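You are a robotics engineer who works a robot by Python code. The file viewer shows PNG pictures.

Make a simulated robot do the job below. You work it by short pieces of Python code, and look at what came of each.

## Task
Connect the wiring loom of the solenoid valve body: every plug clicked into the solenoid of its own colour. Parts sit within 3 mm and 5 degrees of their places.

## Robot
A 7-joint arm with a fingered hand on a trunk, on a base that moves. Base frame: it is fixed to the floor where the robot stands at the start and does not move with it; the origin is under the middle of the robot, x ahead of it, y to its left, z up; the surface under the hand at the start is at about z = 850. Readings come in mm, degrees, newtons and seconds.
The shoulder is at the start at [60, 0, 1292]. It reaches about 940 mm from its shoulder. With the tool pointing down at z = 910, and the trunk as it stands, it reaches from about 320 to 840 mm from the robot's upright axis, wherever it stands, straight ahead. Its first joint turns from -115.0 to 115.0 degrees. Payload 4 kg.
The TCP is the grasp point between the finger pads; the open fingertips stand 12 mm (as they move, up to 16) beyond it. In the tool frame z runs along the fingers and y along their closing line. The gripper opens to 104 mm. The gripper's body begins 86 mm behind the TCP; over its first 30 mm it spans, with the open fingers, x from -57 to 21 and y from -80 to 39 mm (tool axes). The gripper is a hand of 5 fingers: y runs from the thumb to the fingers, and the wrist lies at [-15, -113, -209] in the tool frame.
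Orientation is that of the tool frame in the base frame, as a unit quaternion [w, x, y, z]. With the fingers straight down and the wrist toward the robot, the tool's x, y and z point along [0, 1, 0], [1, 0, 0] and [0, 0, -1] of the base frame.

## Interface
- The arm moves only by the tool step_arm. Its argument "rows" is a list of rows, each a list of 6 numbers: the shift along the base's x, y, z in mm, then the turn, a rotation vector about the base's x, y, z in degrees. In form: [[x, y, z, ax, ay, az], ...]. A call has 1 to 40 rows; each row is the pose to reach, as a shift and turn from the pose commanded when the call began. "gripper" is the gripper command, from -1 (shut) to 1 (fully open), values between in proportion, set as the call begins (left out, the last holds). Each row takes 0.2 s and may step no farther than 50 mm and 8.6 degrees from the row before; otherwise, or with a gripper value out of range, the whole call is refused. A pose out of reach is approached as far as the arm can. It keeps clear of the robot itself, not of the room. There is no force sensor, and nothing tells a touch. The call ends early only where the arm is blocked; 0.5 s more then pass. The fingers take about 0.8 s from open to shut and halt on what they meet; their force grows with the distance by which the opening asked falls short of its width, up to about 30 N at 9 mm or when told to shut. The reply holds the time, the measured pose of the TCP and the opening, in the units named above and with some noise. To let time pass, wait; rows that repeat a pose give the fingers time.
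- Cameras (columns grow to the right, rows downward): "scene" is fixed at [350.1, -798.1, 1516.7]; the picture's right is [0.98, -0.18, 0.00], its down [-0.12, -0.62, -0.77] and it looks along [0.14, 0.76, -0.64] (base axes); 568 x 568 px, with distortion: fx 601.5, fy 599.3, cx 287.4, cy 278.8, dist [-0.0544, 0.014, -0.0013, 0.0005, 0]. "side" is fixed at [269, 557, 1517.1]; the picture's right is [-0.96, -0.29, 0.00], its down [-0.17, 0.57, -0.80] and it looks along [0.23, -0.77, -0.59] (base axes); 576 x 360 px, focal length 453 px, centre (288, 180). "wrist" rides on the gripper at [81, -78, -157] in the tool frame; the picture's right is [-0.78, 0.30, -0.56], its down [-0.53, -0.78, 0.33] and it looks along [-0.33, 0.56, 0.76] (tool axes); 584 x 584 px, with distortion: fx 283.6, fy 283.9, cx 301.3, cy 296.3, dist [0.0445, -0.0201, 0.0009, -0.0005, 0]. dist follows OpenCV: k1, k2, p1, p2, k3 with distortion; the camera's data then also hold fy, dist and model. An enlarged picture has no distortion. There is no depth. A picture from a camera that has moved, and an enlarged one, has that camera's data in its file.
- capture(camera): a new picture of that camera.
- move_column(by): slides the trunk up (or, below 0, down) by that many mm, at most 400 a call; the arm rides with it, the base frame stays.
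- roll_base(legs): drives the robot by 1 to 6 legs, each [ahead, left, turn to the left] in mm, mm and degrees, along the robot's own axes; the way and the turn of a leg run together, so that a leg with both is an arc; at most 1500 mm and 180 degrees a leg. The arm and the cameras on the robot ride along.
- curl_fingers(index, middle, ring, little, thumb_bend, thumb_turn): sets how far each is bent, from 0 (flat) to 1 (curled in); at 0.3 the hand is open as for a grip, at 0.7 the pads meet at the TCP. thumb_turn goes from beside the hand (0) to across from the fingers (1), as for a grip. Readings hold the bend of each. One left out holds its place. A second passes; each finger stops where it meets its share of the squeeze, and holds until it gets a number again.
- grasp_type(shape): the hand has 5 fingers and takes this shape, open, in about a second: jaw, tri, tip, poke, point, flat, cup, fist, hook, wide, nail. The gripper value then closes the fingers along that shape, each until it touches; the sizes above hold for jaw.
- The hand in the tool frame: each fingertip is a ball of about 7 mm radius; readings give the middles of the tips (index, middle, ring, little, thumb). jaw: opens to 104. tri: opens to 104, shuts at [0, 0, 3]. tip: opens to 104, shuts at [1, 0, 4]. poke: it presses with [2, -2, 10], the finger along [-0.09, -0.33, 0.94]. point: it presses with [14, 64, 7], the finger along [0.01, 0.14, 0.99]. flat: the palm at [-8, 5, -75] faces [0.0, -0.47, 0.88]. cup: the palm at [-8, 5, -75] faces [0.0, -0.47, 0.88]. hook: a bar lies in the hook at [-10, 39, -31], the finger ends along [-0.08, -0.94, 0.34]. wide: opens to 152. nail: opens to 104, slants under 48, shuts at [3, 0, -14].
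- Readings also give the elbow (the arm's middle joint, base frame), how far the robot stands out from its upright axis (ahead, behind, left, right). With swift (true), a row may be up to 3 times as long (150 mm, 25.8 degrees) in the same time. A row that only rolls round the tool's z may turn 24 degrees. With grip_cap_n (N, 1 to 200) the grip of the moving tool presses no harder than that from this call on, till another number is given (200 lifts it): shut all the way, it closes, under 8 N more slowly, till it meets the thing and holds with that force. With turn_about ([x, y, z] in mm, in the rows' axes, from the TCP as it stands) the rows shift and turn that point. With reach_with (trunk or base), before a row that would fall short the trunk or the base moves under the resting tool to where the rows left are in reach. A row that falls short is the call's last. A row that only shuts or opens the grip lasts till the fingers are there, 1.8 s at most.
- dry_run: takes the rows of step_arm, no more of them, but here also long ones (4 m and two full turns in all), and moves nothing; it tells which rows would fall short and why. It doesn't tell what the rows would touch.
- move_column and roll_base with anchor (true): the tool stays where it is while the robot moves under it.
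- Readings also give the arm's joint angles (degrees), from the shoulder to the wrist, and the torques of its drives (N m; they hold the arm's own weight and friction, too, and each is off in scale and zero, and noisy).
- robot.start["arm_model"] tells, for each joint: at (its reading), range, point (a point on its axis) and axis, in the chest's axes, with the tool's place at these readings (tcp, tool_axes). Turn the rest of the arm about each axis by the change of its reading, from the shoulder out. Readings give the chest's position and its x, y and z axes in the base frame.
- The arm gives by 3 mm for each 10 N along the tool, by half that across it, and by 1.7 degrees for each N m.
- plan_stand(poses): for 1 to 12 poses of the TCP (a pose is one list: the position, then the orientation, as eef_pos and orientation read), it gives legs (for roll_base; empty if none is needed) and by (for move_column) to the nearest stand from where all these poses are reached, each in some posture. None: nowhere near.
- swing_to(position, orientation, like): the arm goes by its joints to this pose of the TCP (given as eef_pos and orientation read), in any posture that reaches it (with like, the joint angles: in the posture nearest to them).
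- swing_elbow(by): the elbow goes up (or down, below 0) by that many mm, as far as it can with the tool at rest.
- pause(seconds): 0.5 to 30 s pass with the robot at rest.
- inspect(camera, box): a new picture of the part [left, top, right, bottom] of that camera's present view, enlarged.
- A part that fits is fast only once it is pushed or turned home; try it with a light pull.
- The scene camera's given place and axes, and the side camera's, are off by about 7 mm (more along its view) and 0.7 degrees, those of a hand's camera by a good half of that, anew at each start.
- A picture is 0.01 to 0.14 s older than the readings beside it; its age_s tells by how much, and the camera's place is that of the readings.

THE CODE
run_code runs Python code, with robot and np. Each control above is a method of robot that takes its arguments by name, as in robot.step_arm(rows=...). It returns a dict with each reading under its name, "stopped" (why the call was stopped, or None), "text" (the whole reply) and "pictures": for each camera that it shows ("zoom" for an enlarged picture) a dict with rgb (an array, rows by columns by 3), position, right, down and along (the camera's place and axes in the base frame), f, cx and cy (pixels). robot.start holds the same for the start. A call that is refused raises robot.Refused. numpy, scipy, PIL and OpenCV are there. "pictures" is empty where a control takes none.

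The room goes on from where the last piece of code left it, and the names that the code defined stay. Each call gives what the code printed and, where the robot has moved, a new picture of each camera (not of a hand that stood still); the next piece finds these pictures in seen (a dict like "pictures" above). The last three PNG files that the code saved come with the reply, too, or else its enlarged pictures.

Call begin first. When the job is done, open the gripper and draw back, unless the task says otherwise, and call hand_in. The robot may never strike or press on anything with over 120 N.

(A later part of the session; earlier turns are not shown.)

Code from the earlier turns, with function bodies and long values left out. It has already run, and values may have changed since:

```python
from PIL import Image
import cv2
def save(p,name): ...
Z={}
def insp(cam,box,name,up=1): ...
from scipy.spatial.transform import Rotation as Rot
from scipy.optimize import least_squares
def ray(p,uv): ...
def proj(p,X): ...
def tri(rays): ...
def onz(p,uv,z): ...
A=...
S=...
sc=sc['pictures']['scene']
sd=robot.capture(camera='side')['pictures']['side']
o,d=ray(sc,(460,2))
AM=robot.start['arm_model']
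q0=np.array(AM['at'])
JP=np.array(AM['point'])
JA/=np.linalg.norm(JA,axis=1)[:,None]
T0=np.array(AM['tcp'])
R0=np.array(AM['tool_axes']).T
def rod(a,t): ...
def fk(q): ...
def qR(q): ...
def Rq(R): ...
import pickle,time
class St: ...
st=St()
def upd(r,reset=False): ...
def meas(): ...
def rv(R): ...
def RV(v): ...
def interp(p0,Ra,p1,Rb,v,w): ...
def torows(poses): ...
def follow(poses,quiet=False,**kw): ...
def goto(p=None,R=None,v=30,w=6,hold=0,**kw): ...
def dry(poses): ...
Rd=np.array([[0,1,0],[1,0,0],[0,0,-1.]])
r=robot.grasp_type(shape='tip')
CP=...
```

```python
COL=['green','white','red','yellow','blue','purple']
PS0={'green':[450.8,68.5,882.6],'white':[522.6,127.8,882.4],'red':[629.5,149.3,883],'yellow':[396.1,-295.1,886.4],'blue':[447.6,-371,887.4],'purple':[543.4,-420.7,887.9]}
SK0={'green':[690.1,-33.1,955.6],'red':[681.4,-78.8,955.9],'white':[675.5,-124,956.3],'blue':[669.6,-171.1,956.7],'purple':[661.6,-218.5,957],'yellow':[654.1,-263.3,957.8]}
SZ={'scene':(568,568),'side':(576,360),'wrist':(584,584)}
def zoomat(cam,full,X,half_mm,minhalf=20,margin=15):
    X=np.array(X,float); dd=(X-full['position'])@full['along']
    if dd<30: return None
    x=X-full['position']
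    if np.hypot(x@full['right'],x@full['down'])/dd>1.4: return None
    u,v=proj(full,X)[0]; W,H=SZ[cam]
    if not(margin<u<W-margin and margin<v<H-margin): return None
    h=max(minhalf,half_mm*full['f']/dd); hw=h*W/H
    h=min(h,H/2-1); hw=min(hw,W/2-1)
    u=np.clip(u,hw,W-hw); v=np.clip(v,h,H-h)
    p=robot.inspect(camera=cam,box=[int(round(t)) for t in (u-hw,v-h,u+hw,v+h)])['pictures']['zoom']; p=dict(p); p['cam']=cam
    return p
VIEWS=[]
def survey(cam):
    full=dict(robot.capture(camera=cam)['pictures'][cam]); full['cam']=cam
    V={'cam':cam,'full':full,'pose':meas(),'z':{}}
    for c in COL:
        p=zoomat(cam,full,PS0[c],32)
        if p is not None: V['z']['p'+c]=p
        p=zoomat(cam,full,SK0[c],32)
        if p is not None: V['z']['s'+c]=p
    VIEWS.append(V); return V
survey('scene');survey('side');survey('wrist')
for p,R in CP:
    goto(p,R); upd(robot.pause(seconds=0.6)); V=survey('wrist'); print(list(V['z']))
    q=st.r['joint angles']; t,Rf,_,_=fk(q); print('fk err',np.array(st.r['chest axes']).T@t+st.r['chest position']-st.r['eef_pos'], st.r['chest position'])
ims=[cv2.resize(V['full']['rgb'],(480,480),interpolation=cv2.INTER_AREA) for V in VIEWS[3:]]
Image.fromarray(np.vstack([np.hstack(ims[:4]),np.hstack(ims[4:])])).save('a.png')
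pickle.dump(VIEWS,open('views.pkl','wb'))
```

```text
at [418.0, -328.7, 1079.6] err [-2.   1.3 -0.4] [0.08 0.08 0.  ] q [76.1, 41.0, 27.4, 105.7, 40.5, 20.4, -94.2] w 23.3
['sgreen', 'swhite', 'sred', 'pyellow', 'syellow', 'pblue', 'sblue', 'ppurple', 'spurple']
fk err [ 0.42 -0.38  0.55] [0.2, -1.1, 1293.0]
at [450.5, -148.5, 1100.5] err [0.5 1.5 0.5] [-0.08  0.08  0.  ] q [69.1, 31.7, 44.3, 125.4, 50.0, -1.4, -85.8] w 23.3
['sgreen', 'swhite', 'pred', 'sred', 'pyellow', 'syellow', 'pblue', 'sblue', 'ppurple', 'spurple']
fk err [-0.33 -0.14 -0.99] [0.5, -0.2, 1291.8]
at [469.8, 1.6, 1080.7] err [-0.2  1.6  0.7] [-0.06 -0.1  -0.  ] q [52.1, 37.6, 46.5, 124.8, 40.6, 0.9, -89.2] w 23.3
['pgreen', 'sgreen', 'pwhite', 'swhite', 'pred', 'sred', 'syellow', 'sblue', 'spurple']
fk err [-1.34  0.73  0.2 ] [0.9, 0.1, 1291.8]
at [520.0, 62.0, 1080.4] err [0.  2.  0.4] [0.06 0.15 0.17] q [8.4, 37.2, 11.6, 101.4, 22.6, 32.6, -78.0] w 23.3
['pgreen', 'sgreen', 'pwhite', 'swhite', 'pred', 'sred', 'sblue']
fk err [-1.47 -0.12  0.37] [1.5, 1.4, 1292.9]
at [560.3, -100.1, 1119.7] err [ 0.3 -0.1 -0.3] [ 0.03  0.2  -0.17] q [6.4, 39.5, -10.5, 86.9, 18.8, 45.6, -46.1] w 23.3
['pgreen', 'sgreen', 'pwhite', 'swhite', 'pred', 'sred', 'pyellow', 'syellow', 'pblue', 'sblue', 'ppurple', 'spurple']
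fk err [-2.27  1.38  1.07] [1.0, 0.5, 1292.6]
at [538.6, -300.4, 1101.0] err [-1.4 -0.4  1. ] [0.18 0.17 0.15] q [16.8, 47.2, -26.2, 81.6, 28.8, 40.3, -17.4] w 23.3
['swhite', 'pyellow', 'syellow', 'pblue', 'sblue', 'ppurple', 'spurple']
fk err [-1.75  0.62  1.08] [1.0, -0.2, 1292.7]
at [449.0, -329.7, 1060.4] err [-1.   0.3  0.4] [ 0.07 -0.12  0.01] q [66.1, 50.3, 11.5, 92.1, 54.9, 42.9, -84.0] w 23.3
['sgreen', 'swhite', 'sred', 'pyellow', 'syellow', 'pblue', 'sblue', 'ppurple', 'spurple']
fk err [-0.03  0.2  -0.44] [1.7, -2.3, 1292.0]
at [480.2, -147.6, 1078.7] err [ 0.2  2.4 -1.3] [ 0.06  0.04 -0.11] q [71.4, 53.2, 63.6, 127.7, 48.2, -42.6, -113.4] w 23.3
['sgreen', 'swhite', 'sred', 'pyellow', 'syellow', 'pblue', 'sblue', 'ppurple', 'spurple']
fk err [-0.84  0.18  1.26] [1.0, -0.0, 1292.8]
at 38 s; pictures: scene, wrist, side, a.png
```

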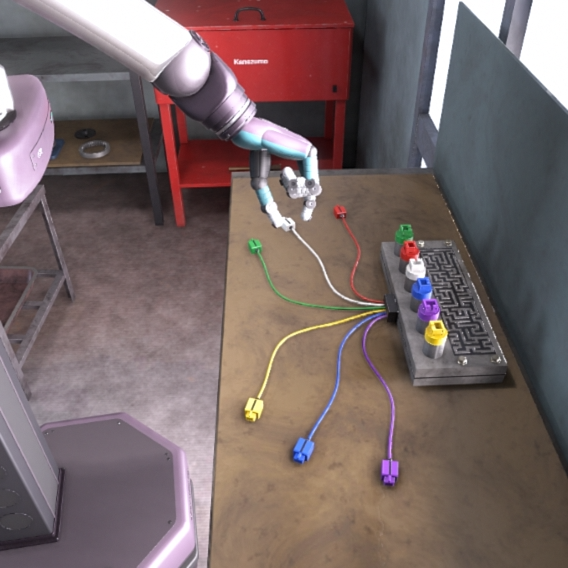

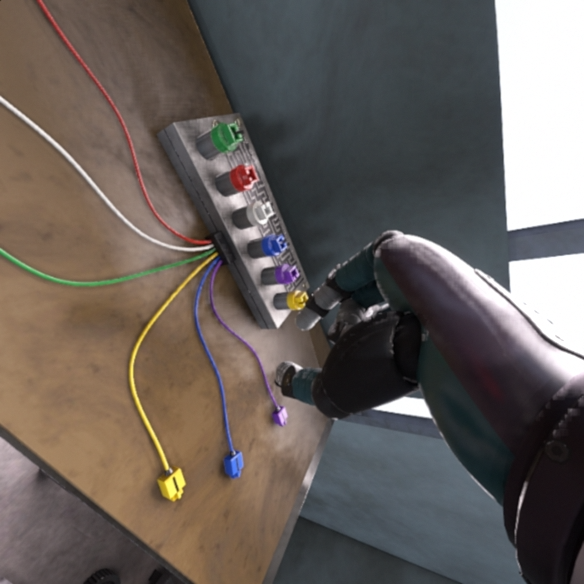

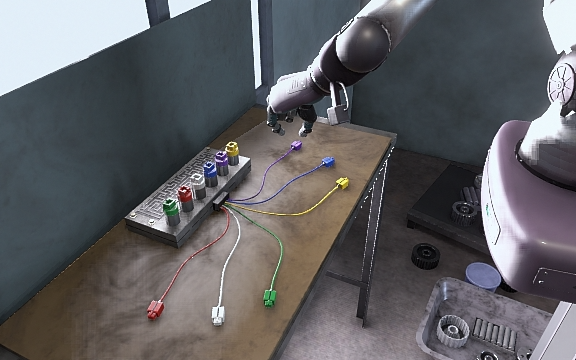

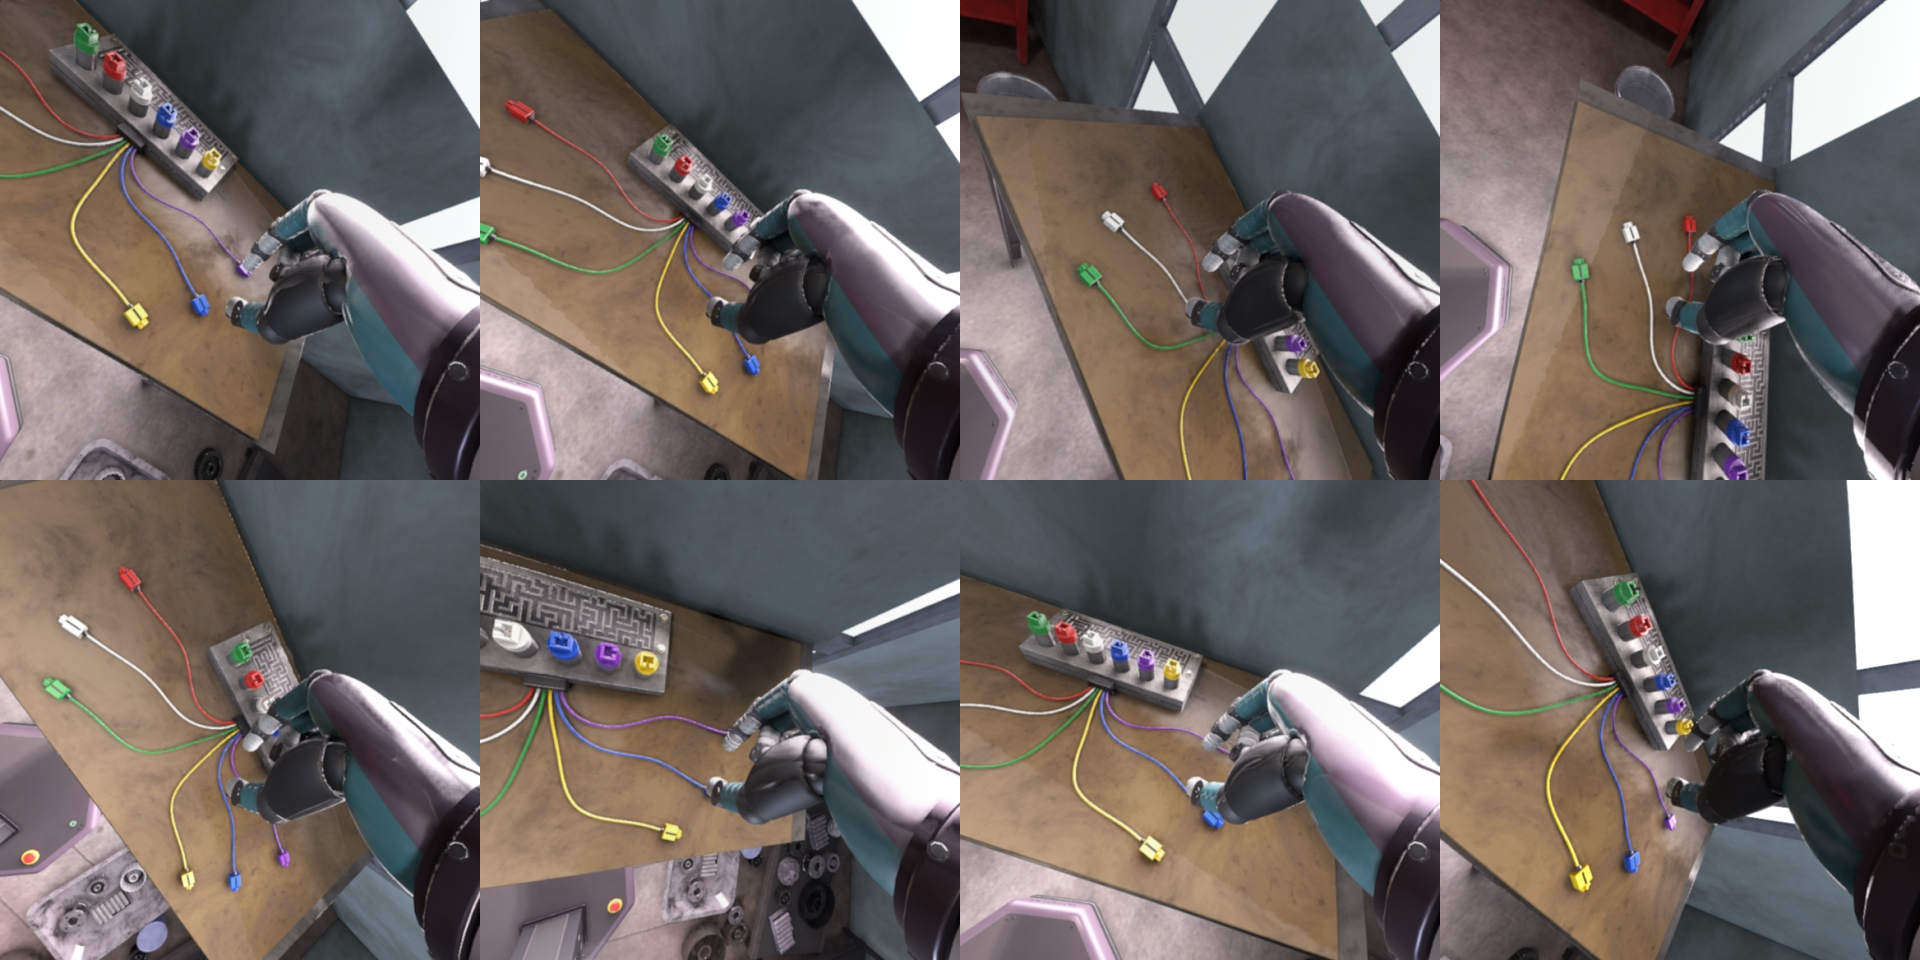

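```python
from scipy import ndimage as ndi
HUE={'green':66,'red':0,'yellow':26,'blue':110,'purple':138}
def colmask(rgb,c):
    hsv=cv2.cvtColor(cv2.GaussianBlur(rgb,(0,0),1.0),cv2.COLOR_RGB2HSV).astype(int)
    if c=='white': return (hsv[...,1]<45)&(hsv[...,2]>165)
    dh=np.abs((hsv[...,0]-HUE[c]+90)%180-90)
    if c=='yellow': return (dh<7)&(hsv[...,1]>60)&(hsv[...,2]>150)
    if c=='red': return (dh<7)&(hsv[...,1]>90)&(hsv[...,2]>60)
    return (dh<14)&(hsv[...,1]>80)&(hsv[...,2]>50)
def stripe(p,c,X):
    m=colmask(p['rgb'],c); s=p['f']/((X-p['position'])@p['along'])
    k=int(3.5*s)|1
    cl=cv2.morphologyEx(m.astype(np.uint8),cv2.MORPH_CLOSE,cv2.getStructuringElement(cv2.MORPH_ELLIPSE,(k,k)))>0
    h=cl&~m; h=ndi.binary_opening(h,iterations=max(1,int(0.35*s)))
    lab,n=ndi.label(h); uv=proj(p,X)[0]; best=None
    for i in range(1,n+1):
        yy,xx=np.nonzero(lab==i); a=len(xx)/s**2; cc=np.array([xx.mean()+.5,yy.mean()+.5])
        if a>12 and np.linalg.norm(cc-uv)<16*s and (best is None or a>best[0]): best=(a,cc,lab==i)
    return best
OBS=[];tiles=[]
for i,V in enumerate(VIEWS):
    for c in COL:
        p=V['z'].get('p'+c)
        if p is None: continue
        b=stripe(p,c,np.array(PS0[c]))
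        if b is None: continue
        im=p['rgb'].copy(); im[b[2]&~ndi.binary_erosion(b[2],iterations=2)]=[255,0,255]
        s=p['f']/((np.array(PS0[c])-p['position'])@p['along'])
        M=np.array([[6/s,0,105-b[1][0]*6/s],[0,6/s,105-b[1][1]*6/s]]); t=cv2.warpAffine(im,M,(210,210))
        cv2.putText(t,f'{len(OBS)} v{i} {b[0]:.0f}',(3,15),0,0.5,(0,255,255),1); tiles.append(t); OBS.append((i,c,b[1]))
def montage(tiles,n):
    tiles=list(tiles)
    while len(tiles)%n: tiles.append(np.zeros_like(tiles[0]))
    return np.vstack([np.hstack(tiles[i:i+n]) for i in range(0,len(tiles),n)])
Image.fromarray(montage(tiles,8)).save('a.png')
```

```text
at 38 s; pictures: a.png
```

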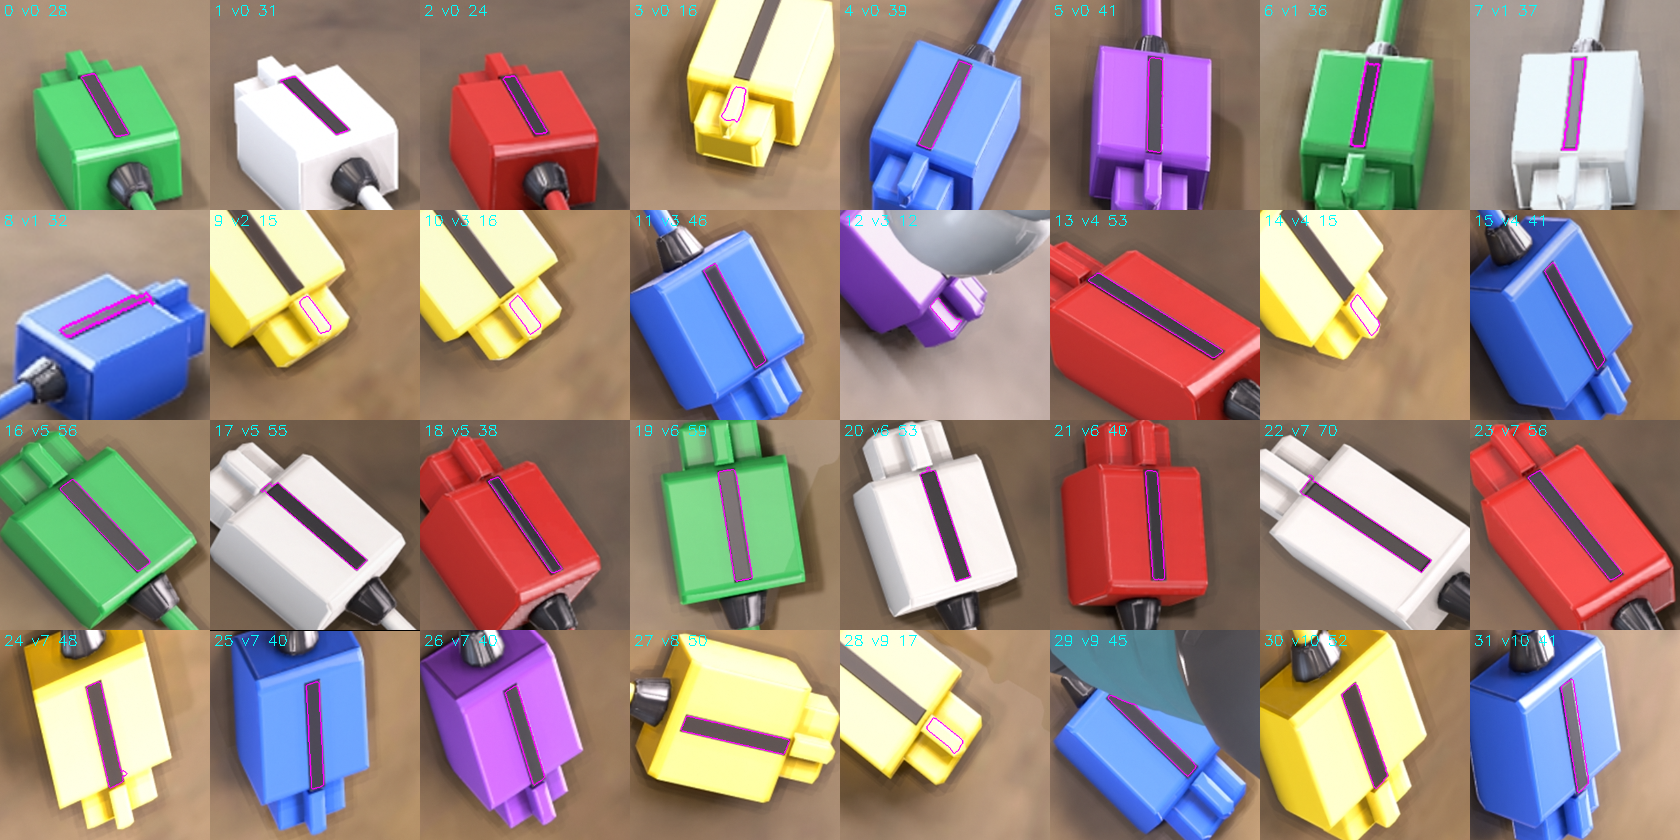

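```python
DEL={'scene':np.zeros(6),'side':np.zeros(6),'wrist':np.zeros(6)}
def cor(p,D=None):
    D=(DEL if D is None else D)[p['cam']]
    Rc=np.c_[p['right'],p['down'],p['along']]; U,_,Vt=np.linalg.svd(Rc); Rc=U@Vt
    q=dict(p); q['position']=p['position']+Rc@D[:3]; Rn=Rc@RV(D[3:]); q['right'],q['down'],q['along']=Rn.T
    return q
ob=[(VIEWS[i]['z']['p'+c],c,uv) for k,(i,c,uv) in enumerate(OBS) if k not in (3,9,10,12,14,28,29,8)]
for c,a in A.items():
    Z['sc_'+c]['cam']='scene';Z['sd_'+c]['cam']='side'
    if c=='yellow': ob.append((Z['sc_'+c],c,(np.array(a[0])+a[1])/2))
    if c not in('green','white'): ob.append((Z['sd_'+c],c,(np.array(a[2])+a[3])/2))
def res(x):
    D={'scene':x[:6],'side':x[6:12],'wrist':x[12:18]}; X=dict(zip(COL,x[18:].reshape(6,3))); o=[]
    for p,c,uv in ob:
        q=cor(p,D); s=q['f']/((X[c]-q['position'])@q['along']); o+=list((proj(q,X[c])[0]-uv)/s/0.3)
    o+=list(x[:18]/np.array([7,7,10,.7,.7,.7]*2+[4,4,5,.4,.4,.4]))
    zz=x[18:].reshape(6,3)[:,2]; o+=list((zz-zz.mean())/0.1)
    return np.array(o)
x=least_squares(res,np.r_[np.zeros(18),np.array([PS0[c] for c in COL]).ravel()],loss='soft_l1').x
print(x[:18].reshape(3,6)); print(x[18:].reshape(6,3)); print((res(x)[:2*len(ob)]*0.3).reshape(-1,2).T)
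DEL={'scene':x[:6],'side':x[6:12],'wrist':x[12:18]}; PS1=dict(zip(COL,x[18:].reshape(6,3)))
for k in ['s1','s2']: Z[k]['cam']='scene'
Z['s3']['cam']='side'
SK1={}
for c,(k,a,b) in S.items():
    SK1[c],e=tri([ray(cor(Z[k]),np.array(a)/1.6),ray(cor(Z['s3']),np.array(b)/1.8)]); print(c,SK1[c],e)
Image.fromarray(montage([VIEWS[8]['z']['sblue']['rgb'],VIEWS[8]['z']['spurple']['rgb'],VIEWS[8]['z']['syellow']['rgb'],VIEWS[7]['z']['sgreen']['rgb'],VIEWS[6]['z']['sred']['rgb'],VIEWS[6]['z']['sblue']['rgb']],3)).save('a.png')
Image.fromarray(montage([VIEWS[6]['z']['pgreen']['rgb'],VIEWS[5]['z']['pgreen']['rgb'],VIEWS[8]['z']['pyellow']['rgb'],VIEWS[4]['z']['pred']['rgb'],VIEWS[3]['z']['pblue']['rgb'],VIEWS[2]['z']['pblue']['rgb']],3)).save('b.png')
```

```text
[[  3.38   1.89 -14.72   0.07   0.02   0.45]
 [ -2.73   3.74  -3.17  -0.07  -0.2    0.22]
 [ -0.25   0.48   2.56  -0.67   0.37   0.29]]
[[ 455.53   74.58  878.98]
 [ 528.    133.95  879.01]
 [ 636.87  154.28  879.03]
 [ 399.56 -293.75  878.99]
 [ 451.92 -371.53  879.01]
 [ 549.53 -423.06  878.99]]
[[ 0.13 -0.12  0.   -0.02  0.03  0.04 -0.04  0.12  0.08 -0.55 -0.06  0.   -0.14 -0.23 -0.45 -0.53  0.4   0.28  0.5   0.36 -0.05 -0.39  0.51  0.03 -0.   -0.03
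  -0.07  0.01  0.06]
 [-0.1  -0.04  0.09 -0.   -0.03 -0.17  0.06 -0.41  0.19  0.27 -0.55 -0.27 -0.33  0.19  0.14  0.2  -0.04 -0.43 -0.27 -0.17 -0.05  1.6   0.45  0.5   0.07  0.09
   0.07  0.06 -0.11]]
green [698.42 -30.51 951.03] [0.4409058889393484, 0.44090588893928434]
red [689.62 -76.64 951.03] [0.10096603982153164, 0.10096603982141149]
white [ 683.7  -122.32  951.03] [0.09774099756406532, 0.09774099756405097]
blue [ 677.74 -170.07  951.06] [0.08058622115254761, 0.08058622115263965]
purple [ 669.6  -218.04  950.98] [0.19392905221804452, 0.1939290522179873]
yellow [ 662.05 -263.48  951.41] [0.5122382066155168, 0.5122382066152966]
at 38 s; pictures: a.png, b.png
```

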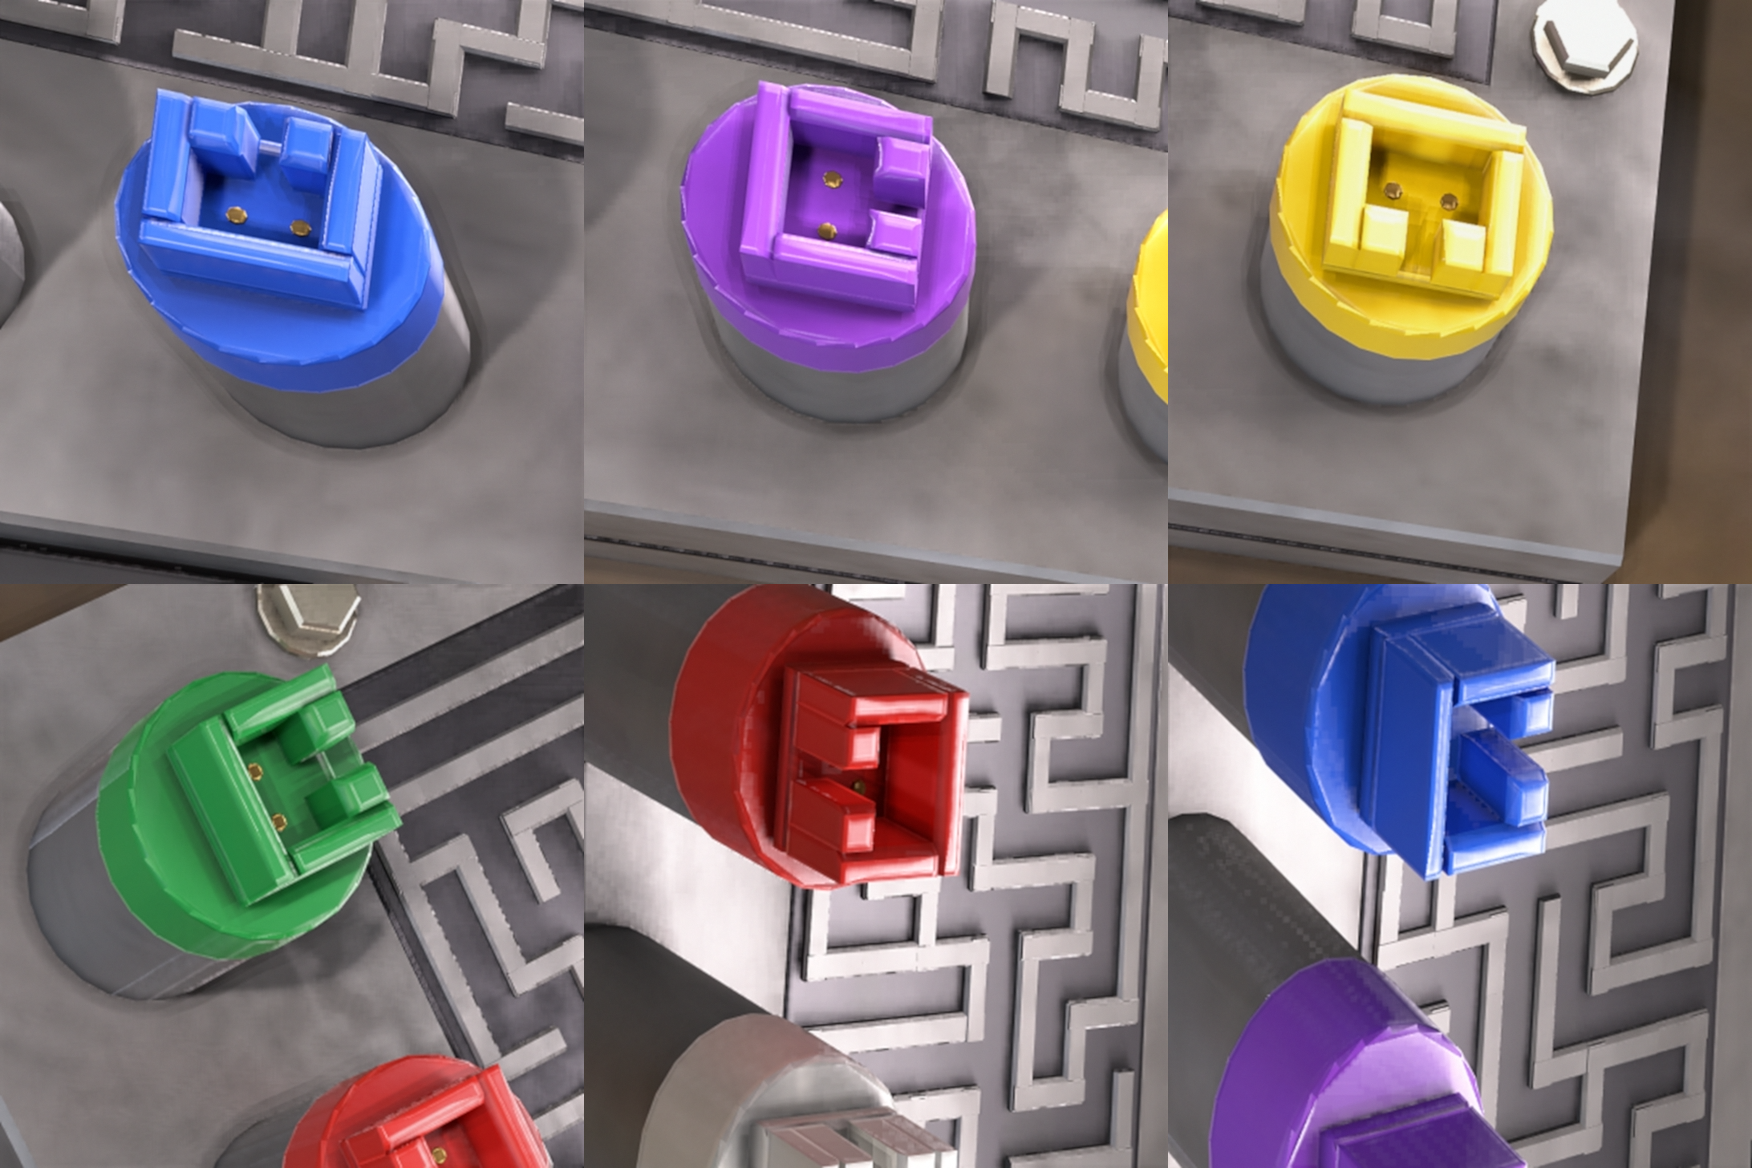

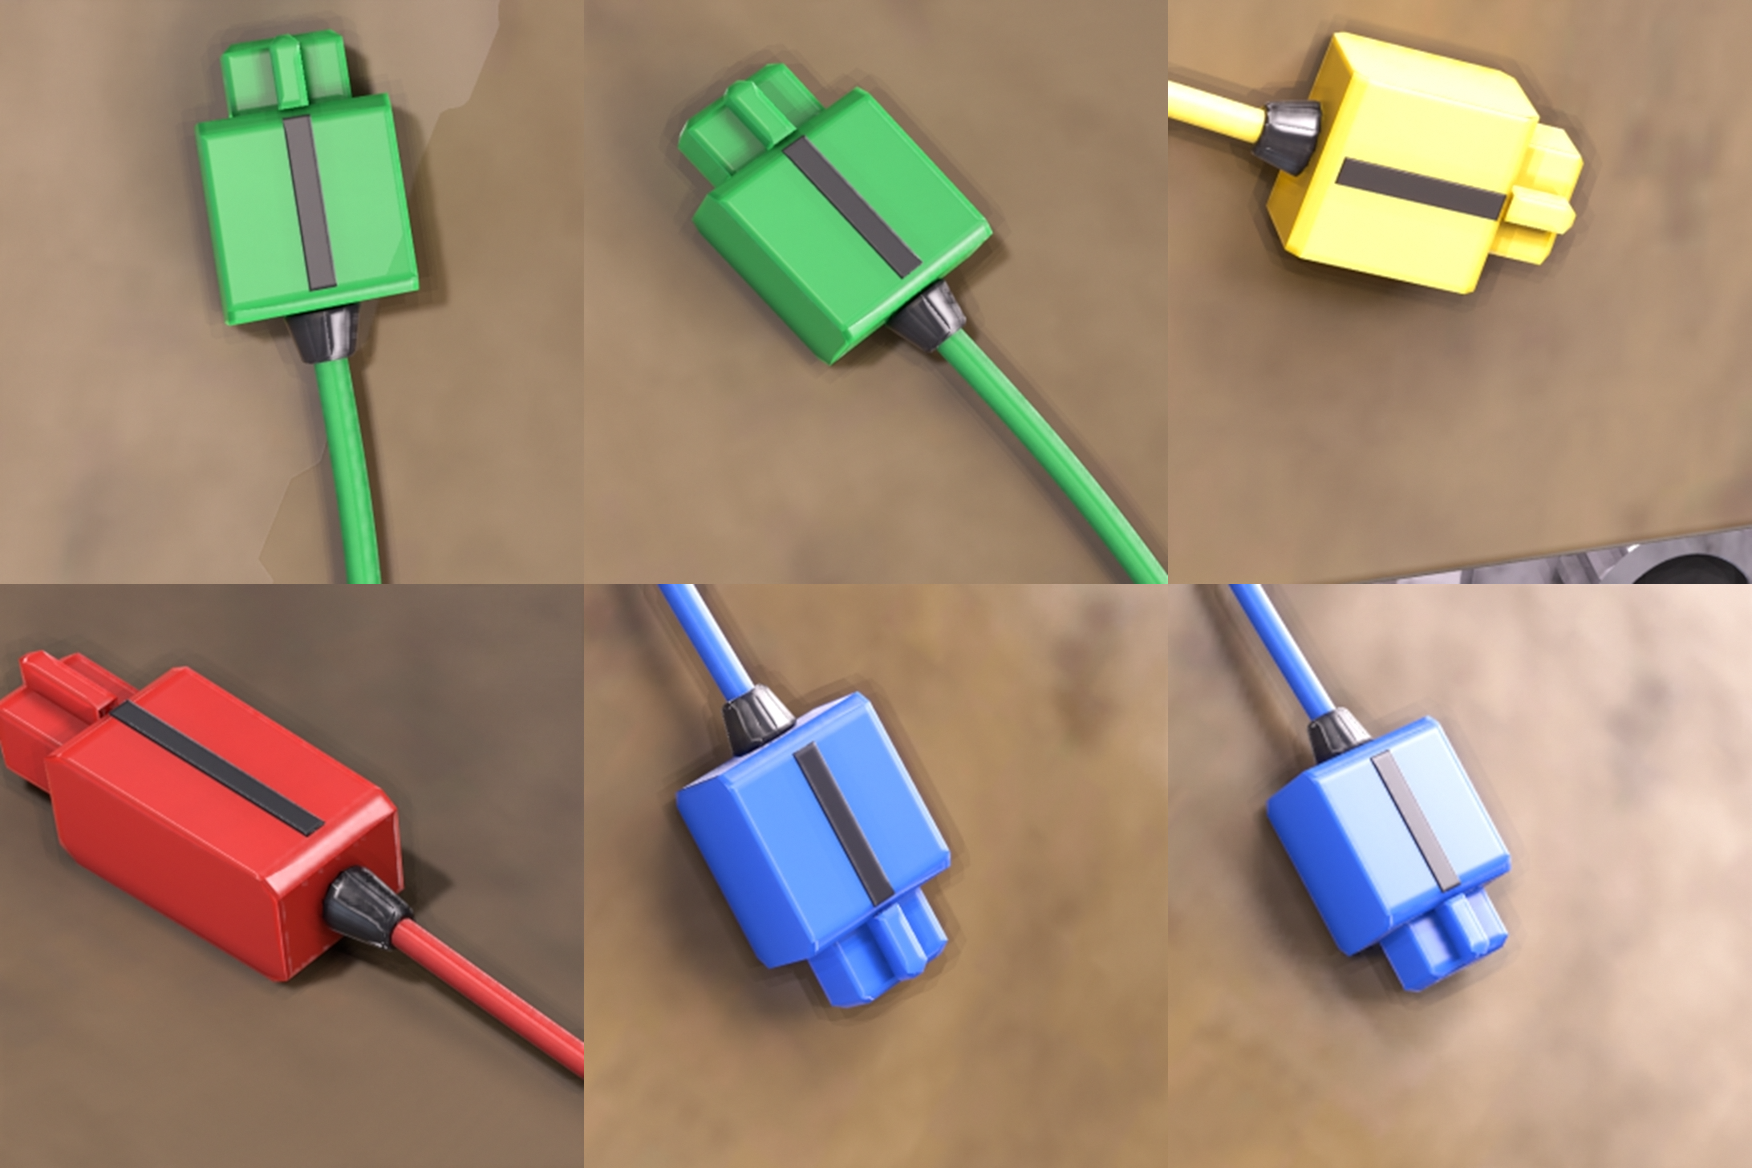

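```python
from scipy.spatial import ConvexHull
import itertools
def cbox(lo,hi,b):
    V=[]
    for s in itertools.product((0,1),repeat=3):
        c=np.array([(lo,hi)[s[i]][i] for i in range(3)],float); sg=np.array([1 if t==0 else -1 for t in s])
        for i in range(3):
            d=sg*b*1.0; d[i]=0; V.append(c+d)
    return np.array(V)
def cyl(z0,r0,z1,r1,n=16,c=(0,0)):
    t=np.arange(n)*2*np.pi/n
    return np.vstack([np.c_[c[0]+r0*np.cos(t),c[1]+r0*np.sin(t),np.full(n,z0)],np.c_[c[0]+r1*np.cos(t),c[1]+r1*np.sin(t),np.full(n,z1)]])
# plug frame: x lateral, y key, z nose; dims: hw,hh,hl,nw,nlo,nhi,nl,rw,rh,rl,sw,s0,s1
PD=np.array([10,8,10.5,6.5,-4.5,4.5,19.5,1.6,7.5,18.5,1.4,-9,9.5])
def plugmodel(d):
    hw,hh,hl,nw,nlo,nhi,nl,rw,rh,rl,sw,s0,s1=d
    return [('solid',cbox([-hw,-hh,-hl],[hw,hh,hl],0.6)),('solid',cbox([-nw,nlo,hl-1],[nw,nhi,nl],0.7)),('solid',cbox([-rw,0,hl-1],[rw,rh,rl],0.6)),
            ('occ',cyl(-hl+1,4.2,-hl-6,3)),('occ',cyl(-hl-5,3,-hl-25,6)),
            ('decal',np.array([[-sw,hh+.2,s0],[sw,hh+.2,s0],[sw,hh+.2,s1],[-sw,hh+.2,s1]]))]
def samples(q,model,p,R,occ=(),step=0.8):
    s=q['f']/((p-q['position'])@q['along']); H=[]
    for kind,V in model:
        uv=proj(q,V@R.T+p); h=ConvexHull(uv,qhull_options='QJ'); H.append((uv,h))
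    OH=[ConvexHull(proj(q,V),qhull_options='QJ') for V in occ]
    out=[]
    for i,(kind,V) in enumerate(model):
        if kind=='occ': continue
        if kind=='decal':
            vd=q['position']-p
            if R[:,1]@vd/np.linalg.norm(vd)<0.2: continue
        uv,h=H[i]; idx=h.vertices
        for a,b in zip(idx,np.roll(idx,-1)):
            e=uv[b]-uv[a]; L=np.linalg.norm(e)
            if L<1.5*s: continue
            nn=np.array([e[1],-e[0]])/L; m=max(1,int(L/s/step))
            for t in (np.arange(m)+.5)/m:
                x=uv[a]+t*e; ok=True
                if kind=='solid':
                    for j,(k2,_) in enumerate(model):
                        if j!=i and k2!='decal' and (H[j][1].equations@np.r_[x,1]).max()<0.5*s: ok=False;break
                for h2 in OH:
                    if (h2.equations@np.r_[x,1]).max()<0: ok=False;break
                if ok: out.append((i,a,b,t,x,nn))
    return out,s
def prep(p):
    if 'g' not in p: p['g']=cv2.GaussianBlur(p['rgb'].astype(np.float32),(0,0),1.2)
    return p['g']
def search(p,S_,s,rng):
    g=prep(p); n=max(3,int(rng*s)); o=np.arange(-n-1,n+2)
    if not S_: return []
    X=np.array([a[4] for a in S_]); N=np.array([a[5] for a in S_]); Tn=np.c_[-N[:,1],N[:,0]]
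    pr=0
    for tt in (-0.3*s,0,0.3*s):
        P=(X+tt*Tn)[:,None,:]+o[None,:,None]*N[:,None,:]-0.5
        pr=pr+cv2.remap(g,P[...,0].astype(np.float32),P[...,1].astype(np.float32),cv2.INTER_LINEAR,borderMode=cv2.BORDER_REPLICATE)/3
    G=np.linalg.norm(pr[:,2:]-pr[:,:-2],axis=2); oo=o[1:-1]; Gw=G*np.exp(-0.5*(oo/(n*0.9))**2)
    out=[]
    for k,a in enumerate(S_):
        j=int(Gw[k].argmax())
        if j==0 or j==len(oo)-1 or G[k,j]<8: continue
        if not(2<X[k,0]<g.shape[1]-2 and 2<X[k,1]<g.shape[0]-2): continue
        den=G[k,j-1]-2*G[k,j]+G[k,j+1]; dj=np.clip(0.5*(G[k,j-1]-G[k,j+1])/den,-1,1) if den<0 else 0
        out.append((a[0],a[1],a[2],a[3],X[k]+(oo[j]+dj)*N[k],N[k]))
    return out
def pack(M,model):
    off=np.cumsum([0]+[len(V) for _,V in model])
    return (np.array([off[m[0]]+m[1] for m in M]),np.array([off[m[0]]+m[2] for m in M]),np.array([m[3] for m in M]),np.array([m[4] for m in M]),np.array([m[5] for m in M]))
def eres(q,Vall,p,R,K,s):
    a,b,t,x,n=K; uv=proj(q,Vall@R.T+p); return (((uv[a]*(1-t[:,None])+uv[b]*t[:,None])-x)*n).sum(1)/s
def overlay(p,model,P,R,occ=(),half=24,size=480,col=(0,255,255),extra=()):
    q=cor(p); s=q['f']/((P-q['position'])@q['along']); c=proj(q,P)[0]; k=size/2/half/s
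    M=np.array([[k,0,size/2-(c[0]-.5)*k-.5],[0,k,size/2-(c[1]-.5)*k-.5]]); im=cv2.warpAffine(p['rgb'],M,(size,size),flags=cv2.INTER_CUBIC)
    for (mo,P_,R_,oc,cl) in [(model,P,R,occ,col)]+list(extra):
        if mo is None: continue
        S_,_=samples(q,mo,P_,R_,oc)
        for a in S_:
            x=(a[4]-c)*k+size/2-.5; cv2.circle(im,(int(round(x[0]*16)),int(round(x[1]*16))),16,cl,-1,cv2.LINE_AA,4)
    return im
def lieR(yaw):
    n=np.array([np.cos(np.radians(yaw)),np.sin(np.radians(yaw)),0]);k=np.array([0,0,1.]);return np.c_[np.cross(k,n),k,n]
YAW={'green':101,'white':108.7,'red':94.8,'yellow':-115.7,'blue':-122.3,'purple':-110.2}
PP={c:PS1[c]-[0,0,8.2] for c in COL}
pv=[(VIEWS[i]['z']['p'+c],c) for i,cs in {0:COL,1:COL,2:['yellow','blue','purple'],3:['yellow','blue'],4:['red','yellow','blue'],5:['green','white','red'],6:['green','white','red'],7:COL,8:['yellow'],9:['yellow'],10:['yellow','blue','purple']}.items() for c in cs]
# first: dims with free per-view image shifts
for rng in (2,1.5,1,0.7):
    if rng==2: SH=np.zeros((len(pv),2))
    mo=plugmodel(PD); Ks=[]
    def shq(p,sh,s):
        q=cor(p); q['cx']+=sh[0]*s; q['cy']+=sh[1]*s; return q
    for k,(p,c) in enumerate(pv):
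        s=p['f']/((PP[c]-p['position'])@p['along']); q=shq(p,SH[k],s); S_,_=samples(q,mo,PP[c],lieR(YAW[c])); Ks.append((pack(search(p,S_,s,rng),mo),s,cor(p)))
    def res(x):
        Va=np.vstack([V for _,V in plugmodel(x[:13])]); o=[]
        for k,(p,c) in enumerate(pv):
            K,s,q=Ks[k]; q=dict(q); q['cx']+=x[19+2*k]*s; q['cy']+=x[20+2*k]*s
            o.append(eres(q,Va,PP[c],lieR(x[13+COL.index(c)]),K,s))
        o.append(x[19:]*0.02); return np.concatenate(o)
    x=least_squares(res,np.r_[PD,[YAW[c] for c in COL],SH.ravel()],loss='soft_l1',f_scale=0.1,max_nfev=15).x
    PD=x[:13]; YAW=dict(zip(COL,x[13:19])); SH=x[19:].reshape(-1,2); print(PD,x[13:19],np.median(np.abs(res(x))))
print(SH.T)
Image.fromarray(montage([overlay(p,plugmodel(PD),PP[c],lieR(YAW[c]),size=300) for p,c in pv[::2]],6)).save('a.png')
```

```text
[ 9.79  7.4  10.8   6.11 -4.33  4.2  18.8   1.52  7.34 18.67  1.4  -9.08 10.41] [  99.89  109.05   93.18 -115.98 -124.07 -109.3 ] 0.10185223572851852
[ 9.8   7.37 10.86  6.13 -4.43  4.25 18.73  1.52  7.45 18.69  1.41 -9.06 10.64] [  99.88  109.04   93.07 -116.03 -124.24 -109.08] 0.09165814800867132
[ 9.8   7.35 10.86  6.13 -4.42  4.26 18.72  1.52  7.52 18.68  1.41 -9.05 10.74] [  99.88  109.05   93.08 -116.04 -124.27 -109.03] 0.0917645625175919
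[ 9.8   7.35 10.86  6.14 -4.37  4.29 18.72  1.52  7.52 18.7   1.41 -9.05 10.85] [  99.88  109.05   93.11 -116.04 -124.28 -109.07] 0.09144950723985357
[[-0.    0.51  0.19  0.24  0.12 -0.1   0.24 -0.07  0.12 -0.56 -0.79 -0.75 -0.41 -0.17 -0.03 -0.7  -0.16  0.56  0.38  0.58  0.44  0.94  0.65  0.26  0.84  0.82
  -0.12  0.58  0.06 -0.59 -0.27  0.06  0.15  0.11 -0.35  0.07  0.49]
 [ 0.   -0.11 -0.2  -0.79 -0.83 -0.8  -0.86 -1.14 -0.75 -0.31 -0.17 -0.13 -0.78 -0.92 -1.01  0.3   0.18 -0.11 -0.33 -0.47  0.87  0.67  0.46  0.26  0.37  0.15
   0.63  0.61  0.76 -0.03 -0.04 -0.15 -1.49  0.2  -0.67 -0.64 -0.87]]
at 38 s; pictures: a.png
```

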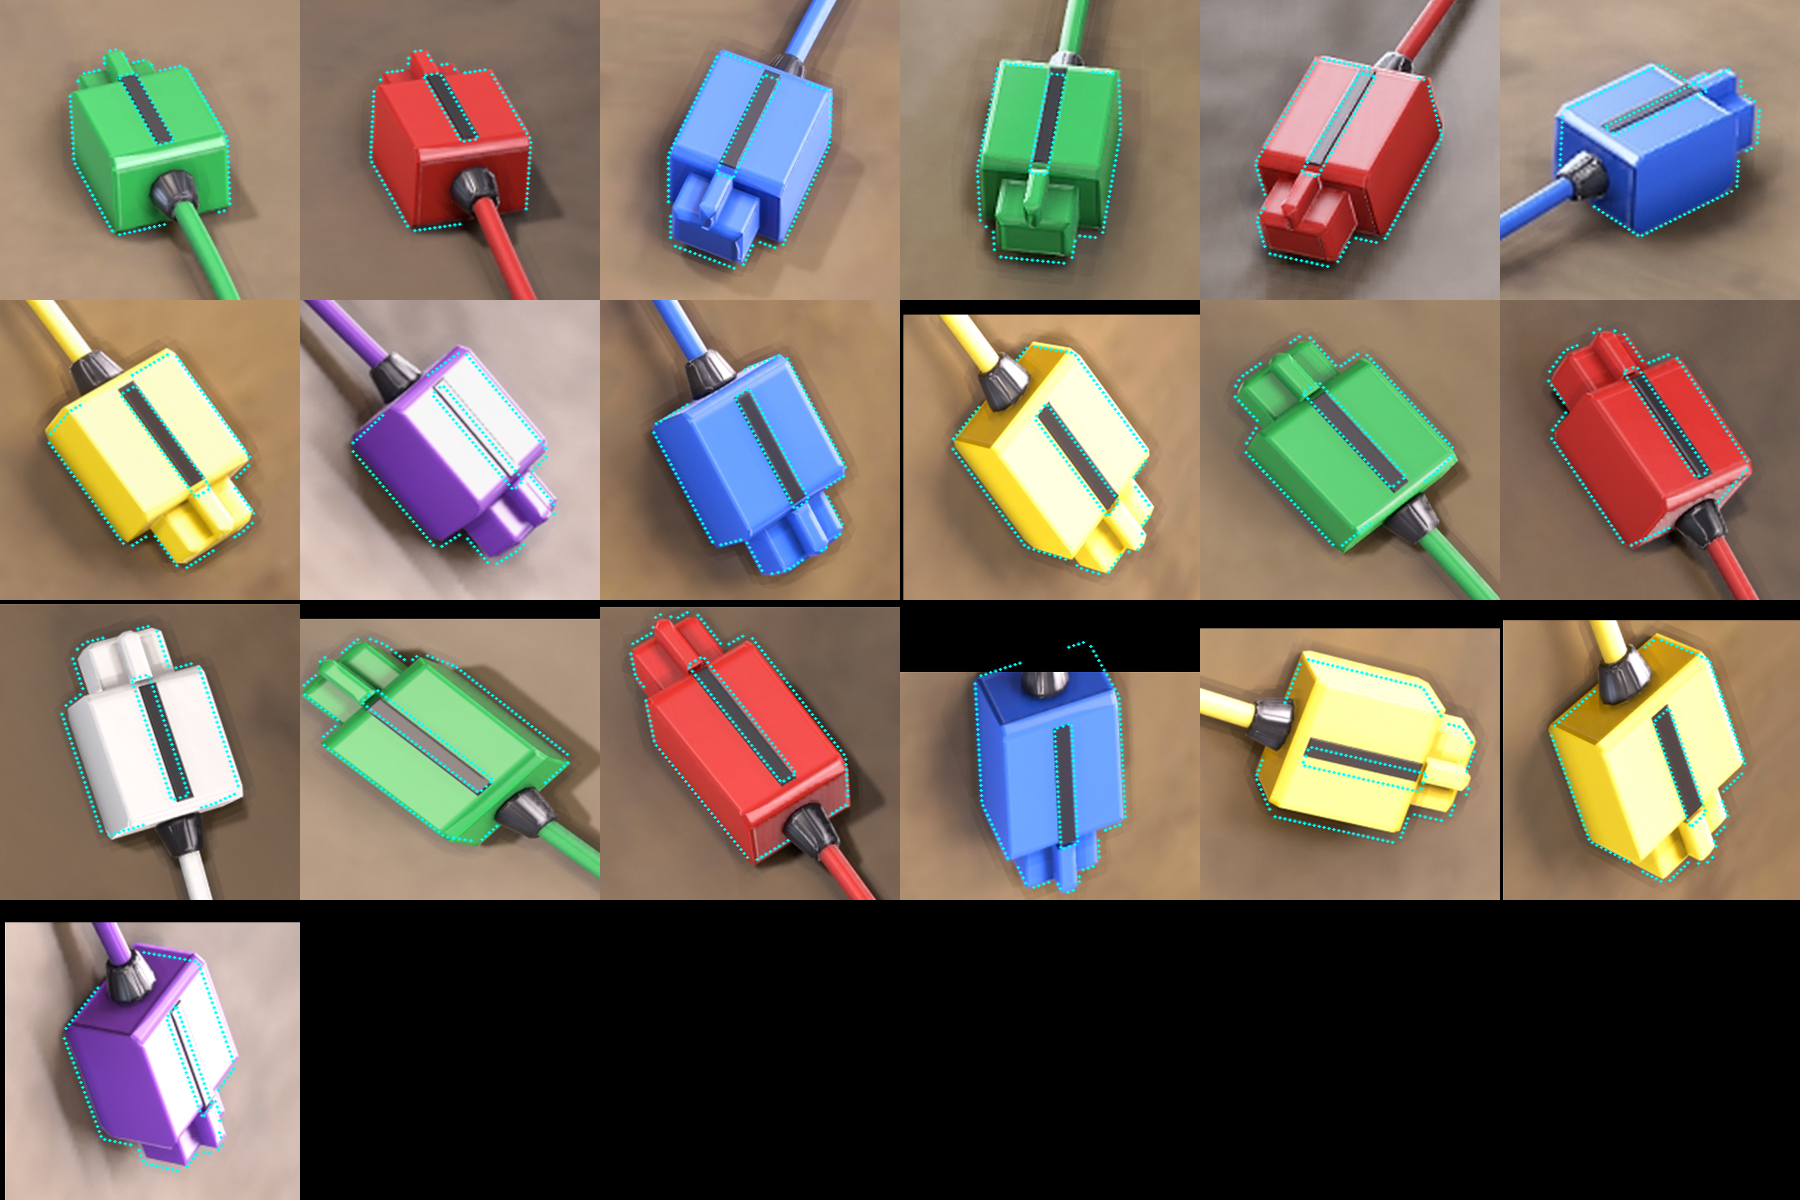

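```python
# socket frame = seated plug frame; origin on top plane at cylinder axis. dims: ow, olo, ohi, zc0, zc1, rc
SD=np.array([9.7,-7.8,9.5,10.,20.,14.5])
def sockmodel(d):
    ow,olo,ohi,z0,z1,rc=d
    return [('solid',cbox([-ow,olo,0],[ow,ohi,z0],0.5)),('solid',cyl(z0,rc,z1,rc,24))]
def upR(yaw):
    k=np.array([np.cos(np.radians(yaw)),np.sin(np.radians(yaw)),0]);n=np.array([0,0,-1.]);return np.c_[np.cross(k,n),k,n]
KY={'green':0,'red':180,'white':90,'blue':0,'purple':-90,'yellow':180}; BY=-8.9
SK={c:SK1[c]-upR(KY[c]+BY)[:,1]*0.85 for c in COL}
sv=[]
for i,cs in {0:COL,1:COL,2:COL,3:COL,4:['green','red','white','blue'],5:['yellow'],6:['red','blue'],7:['green','red'],8:['blue','purple','yellow'],9:COL,10:['green','red','white','blue','purple']}.items():
    sv+=[(VIEWS[i]['z']['s'+c],c) for c in cs]
Image.fromarray(montage([overlay(p,sockmodel(SD),SK[c]+[0,0,0],upR(KY[c]+BY),size=300,half=28) for p,c in sv[::2]],6)).save('a.png')
```

```text
at 38 s; pictures: a.png
```

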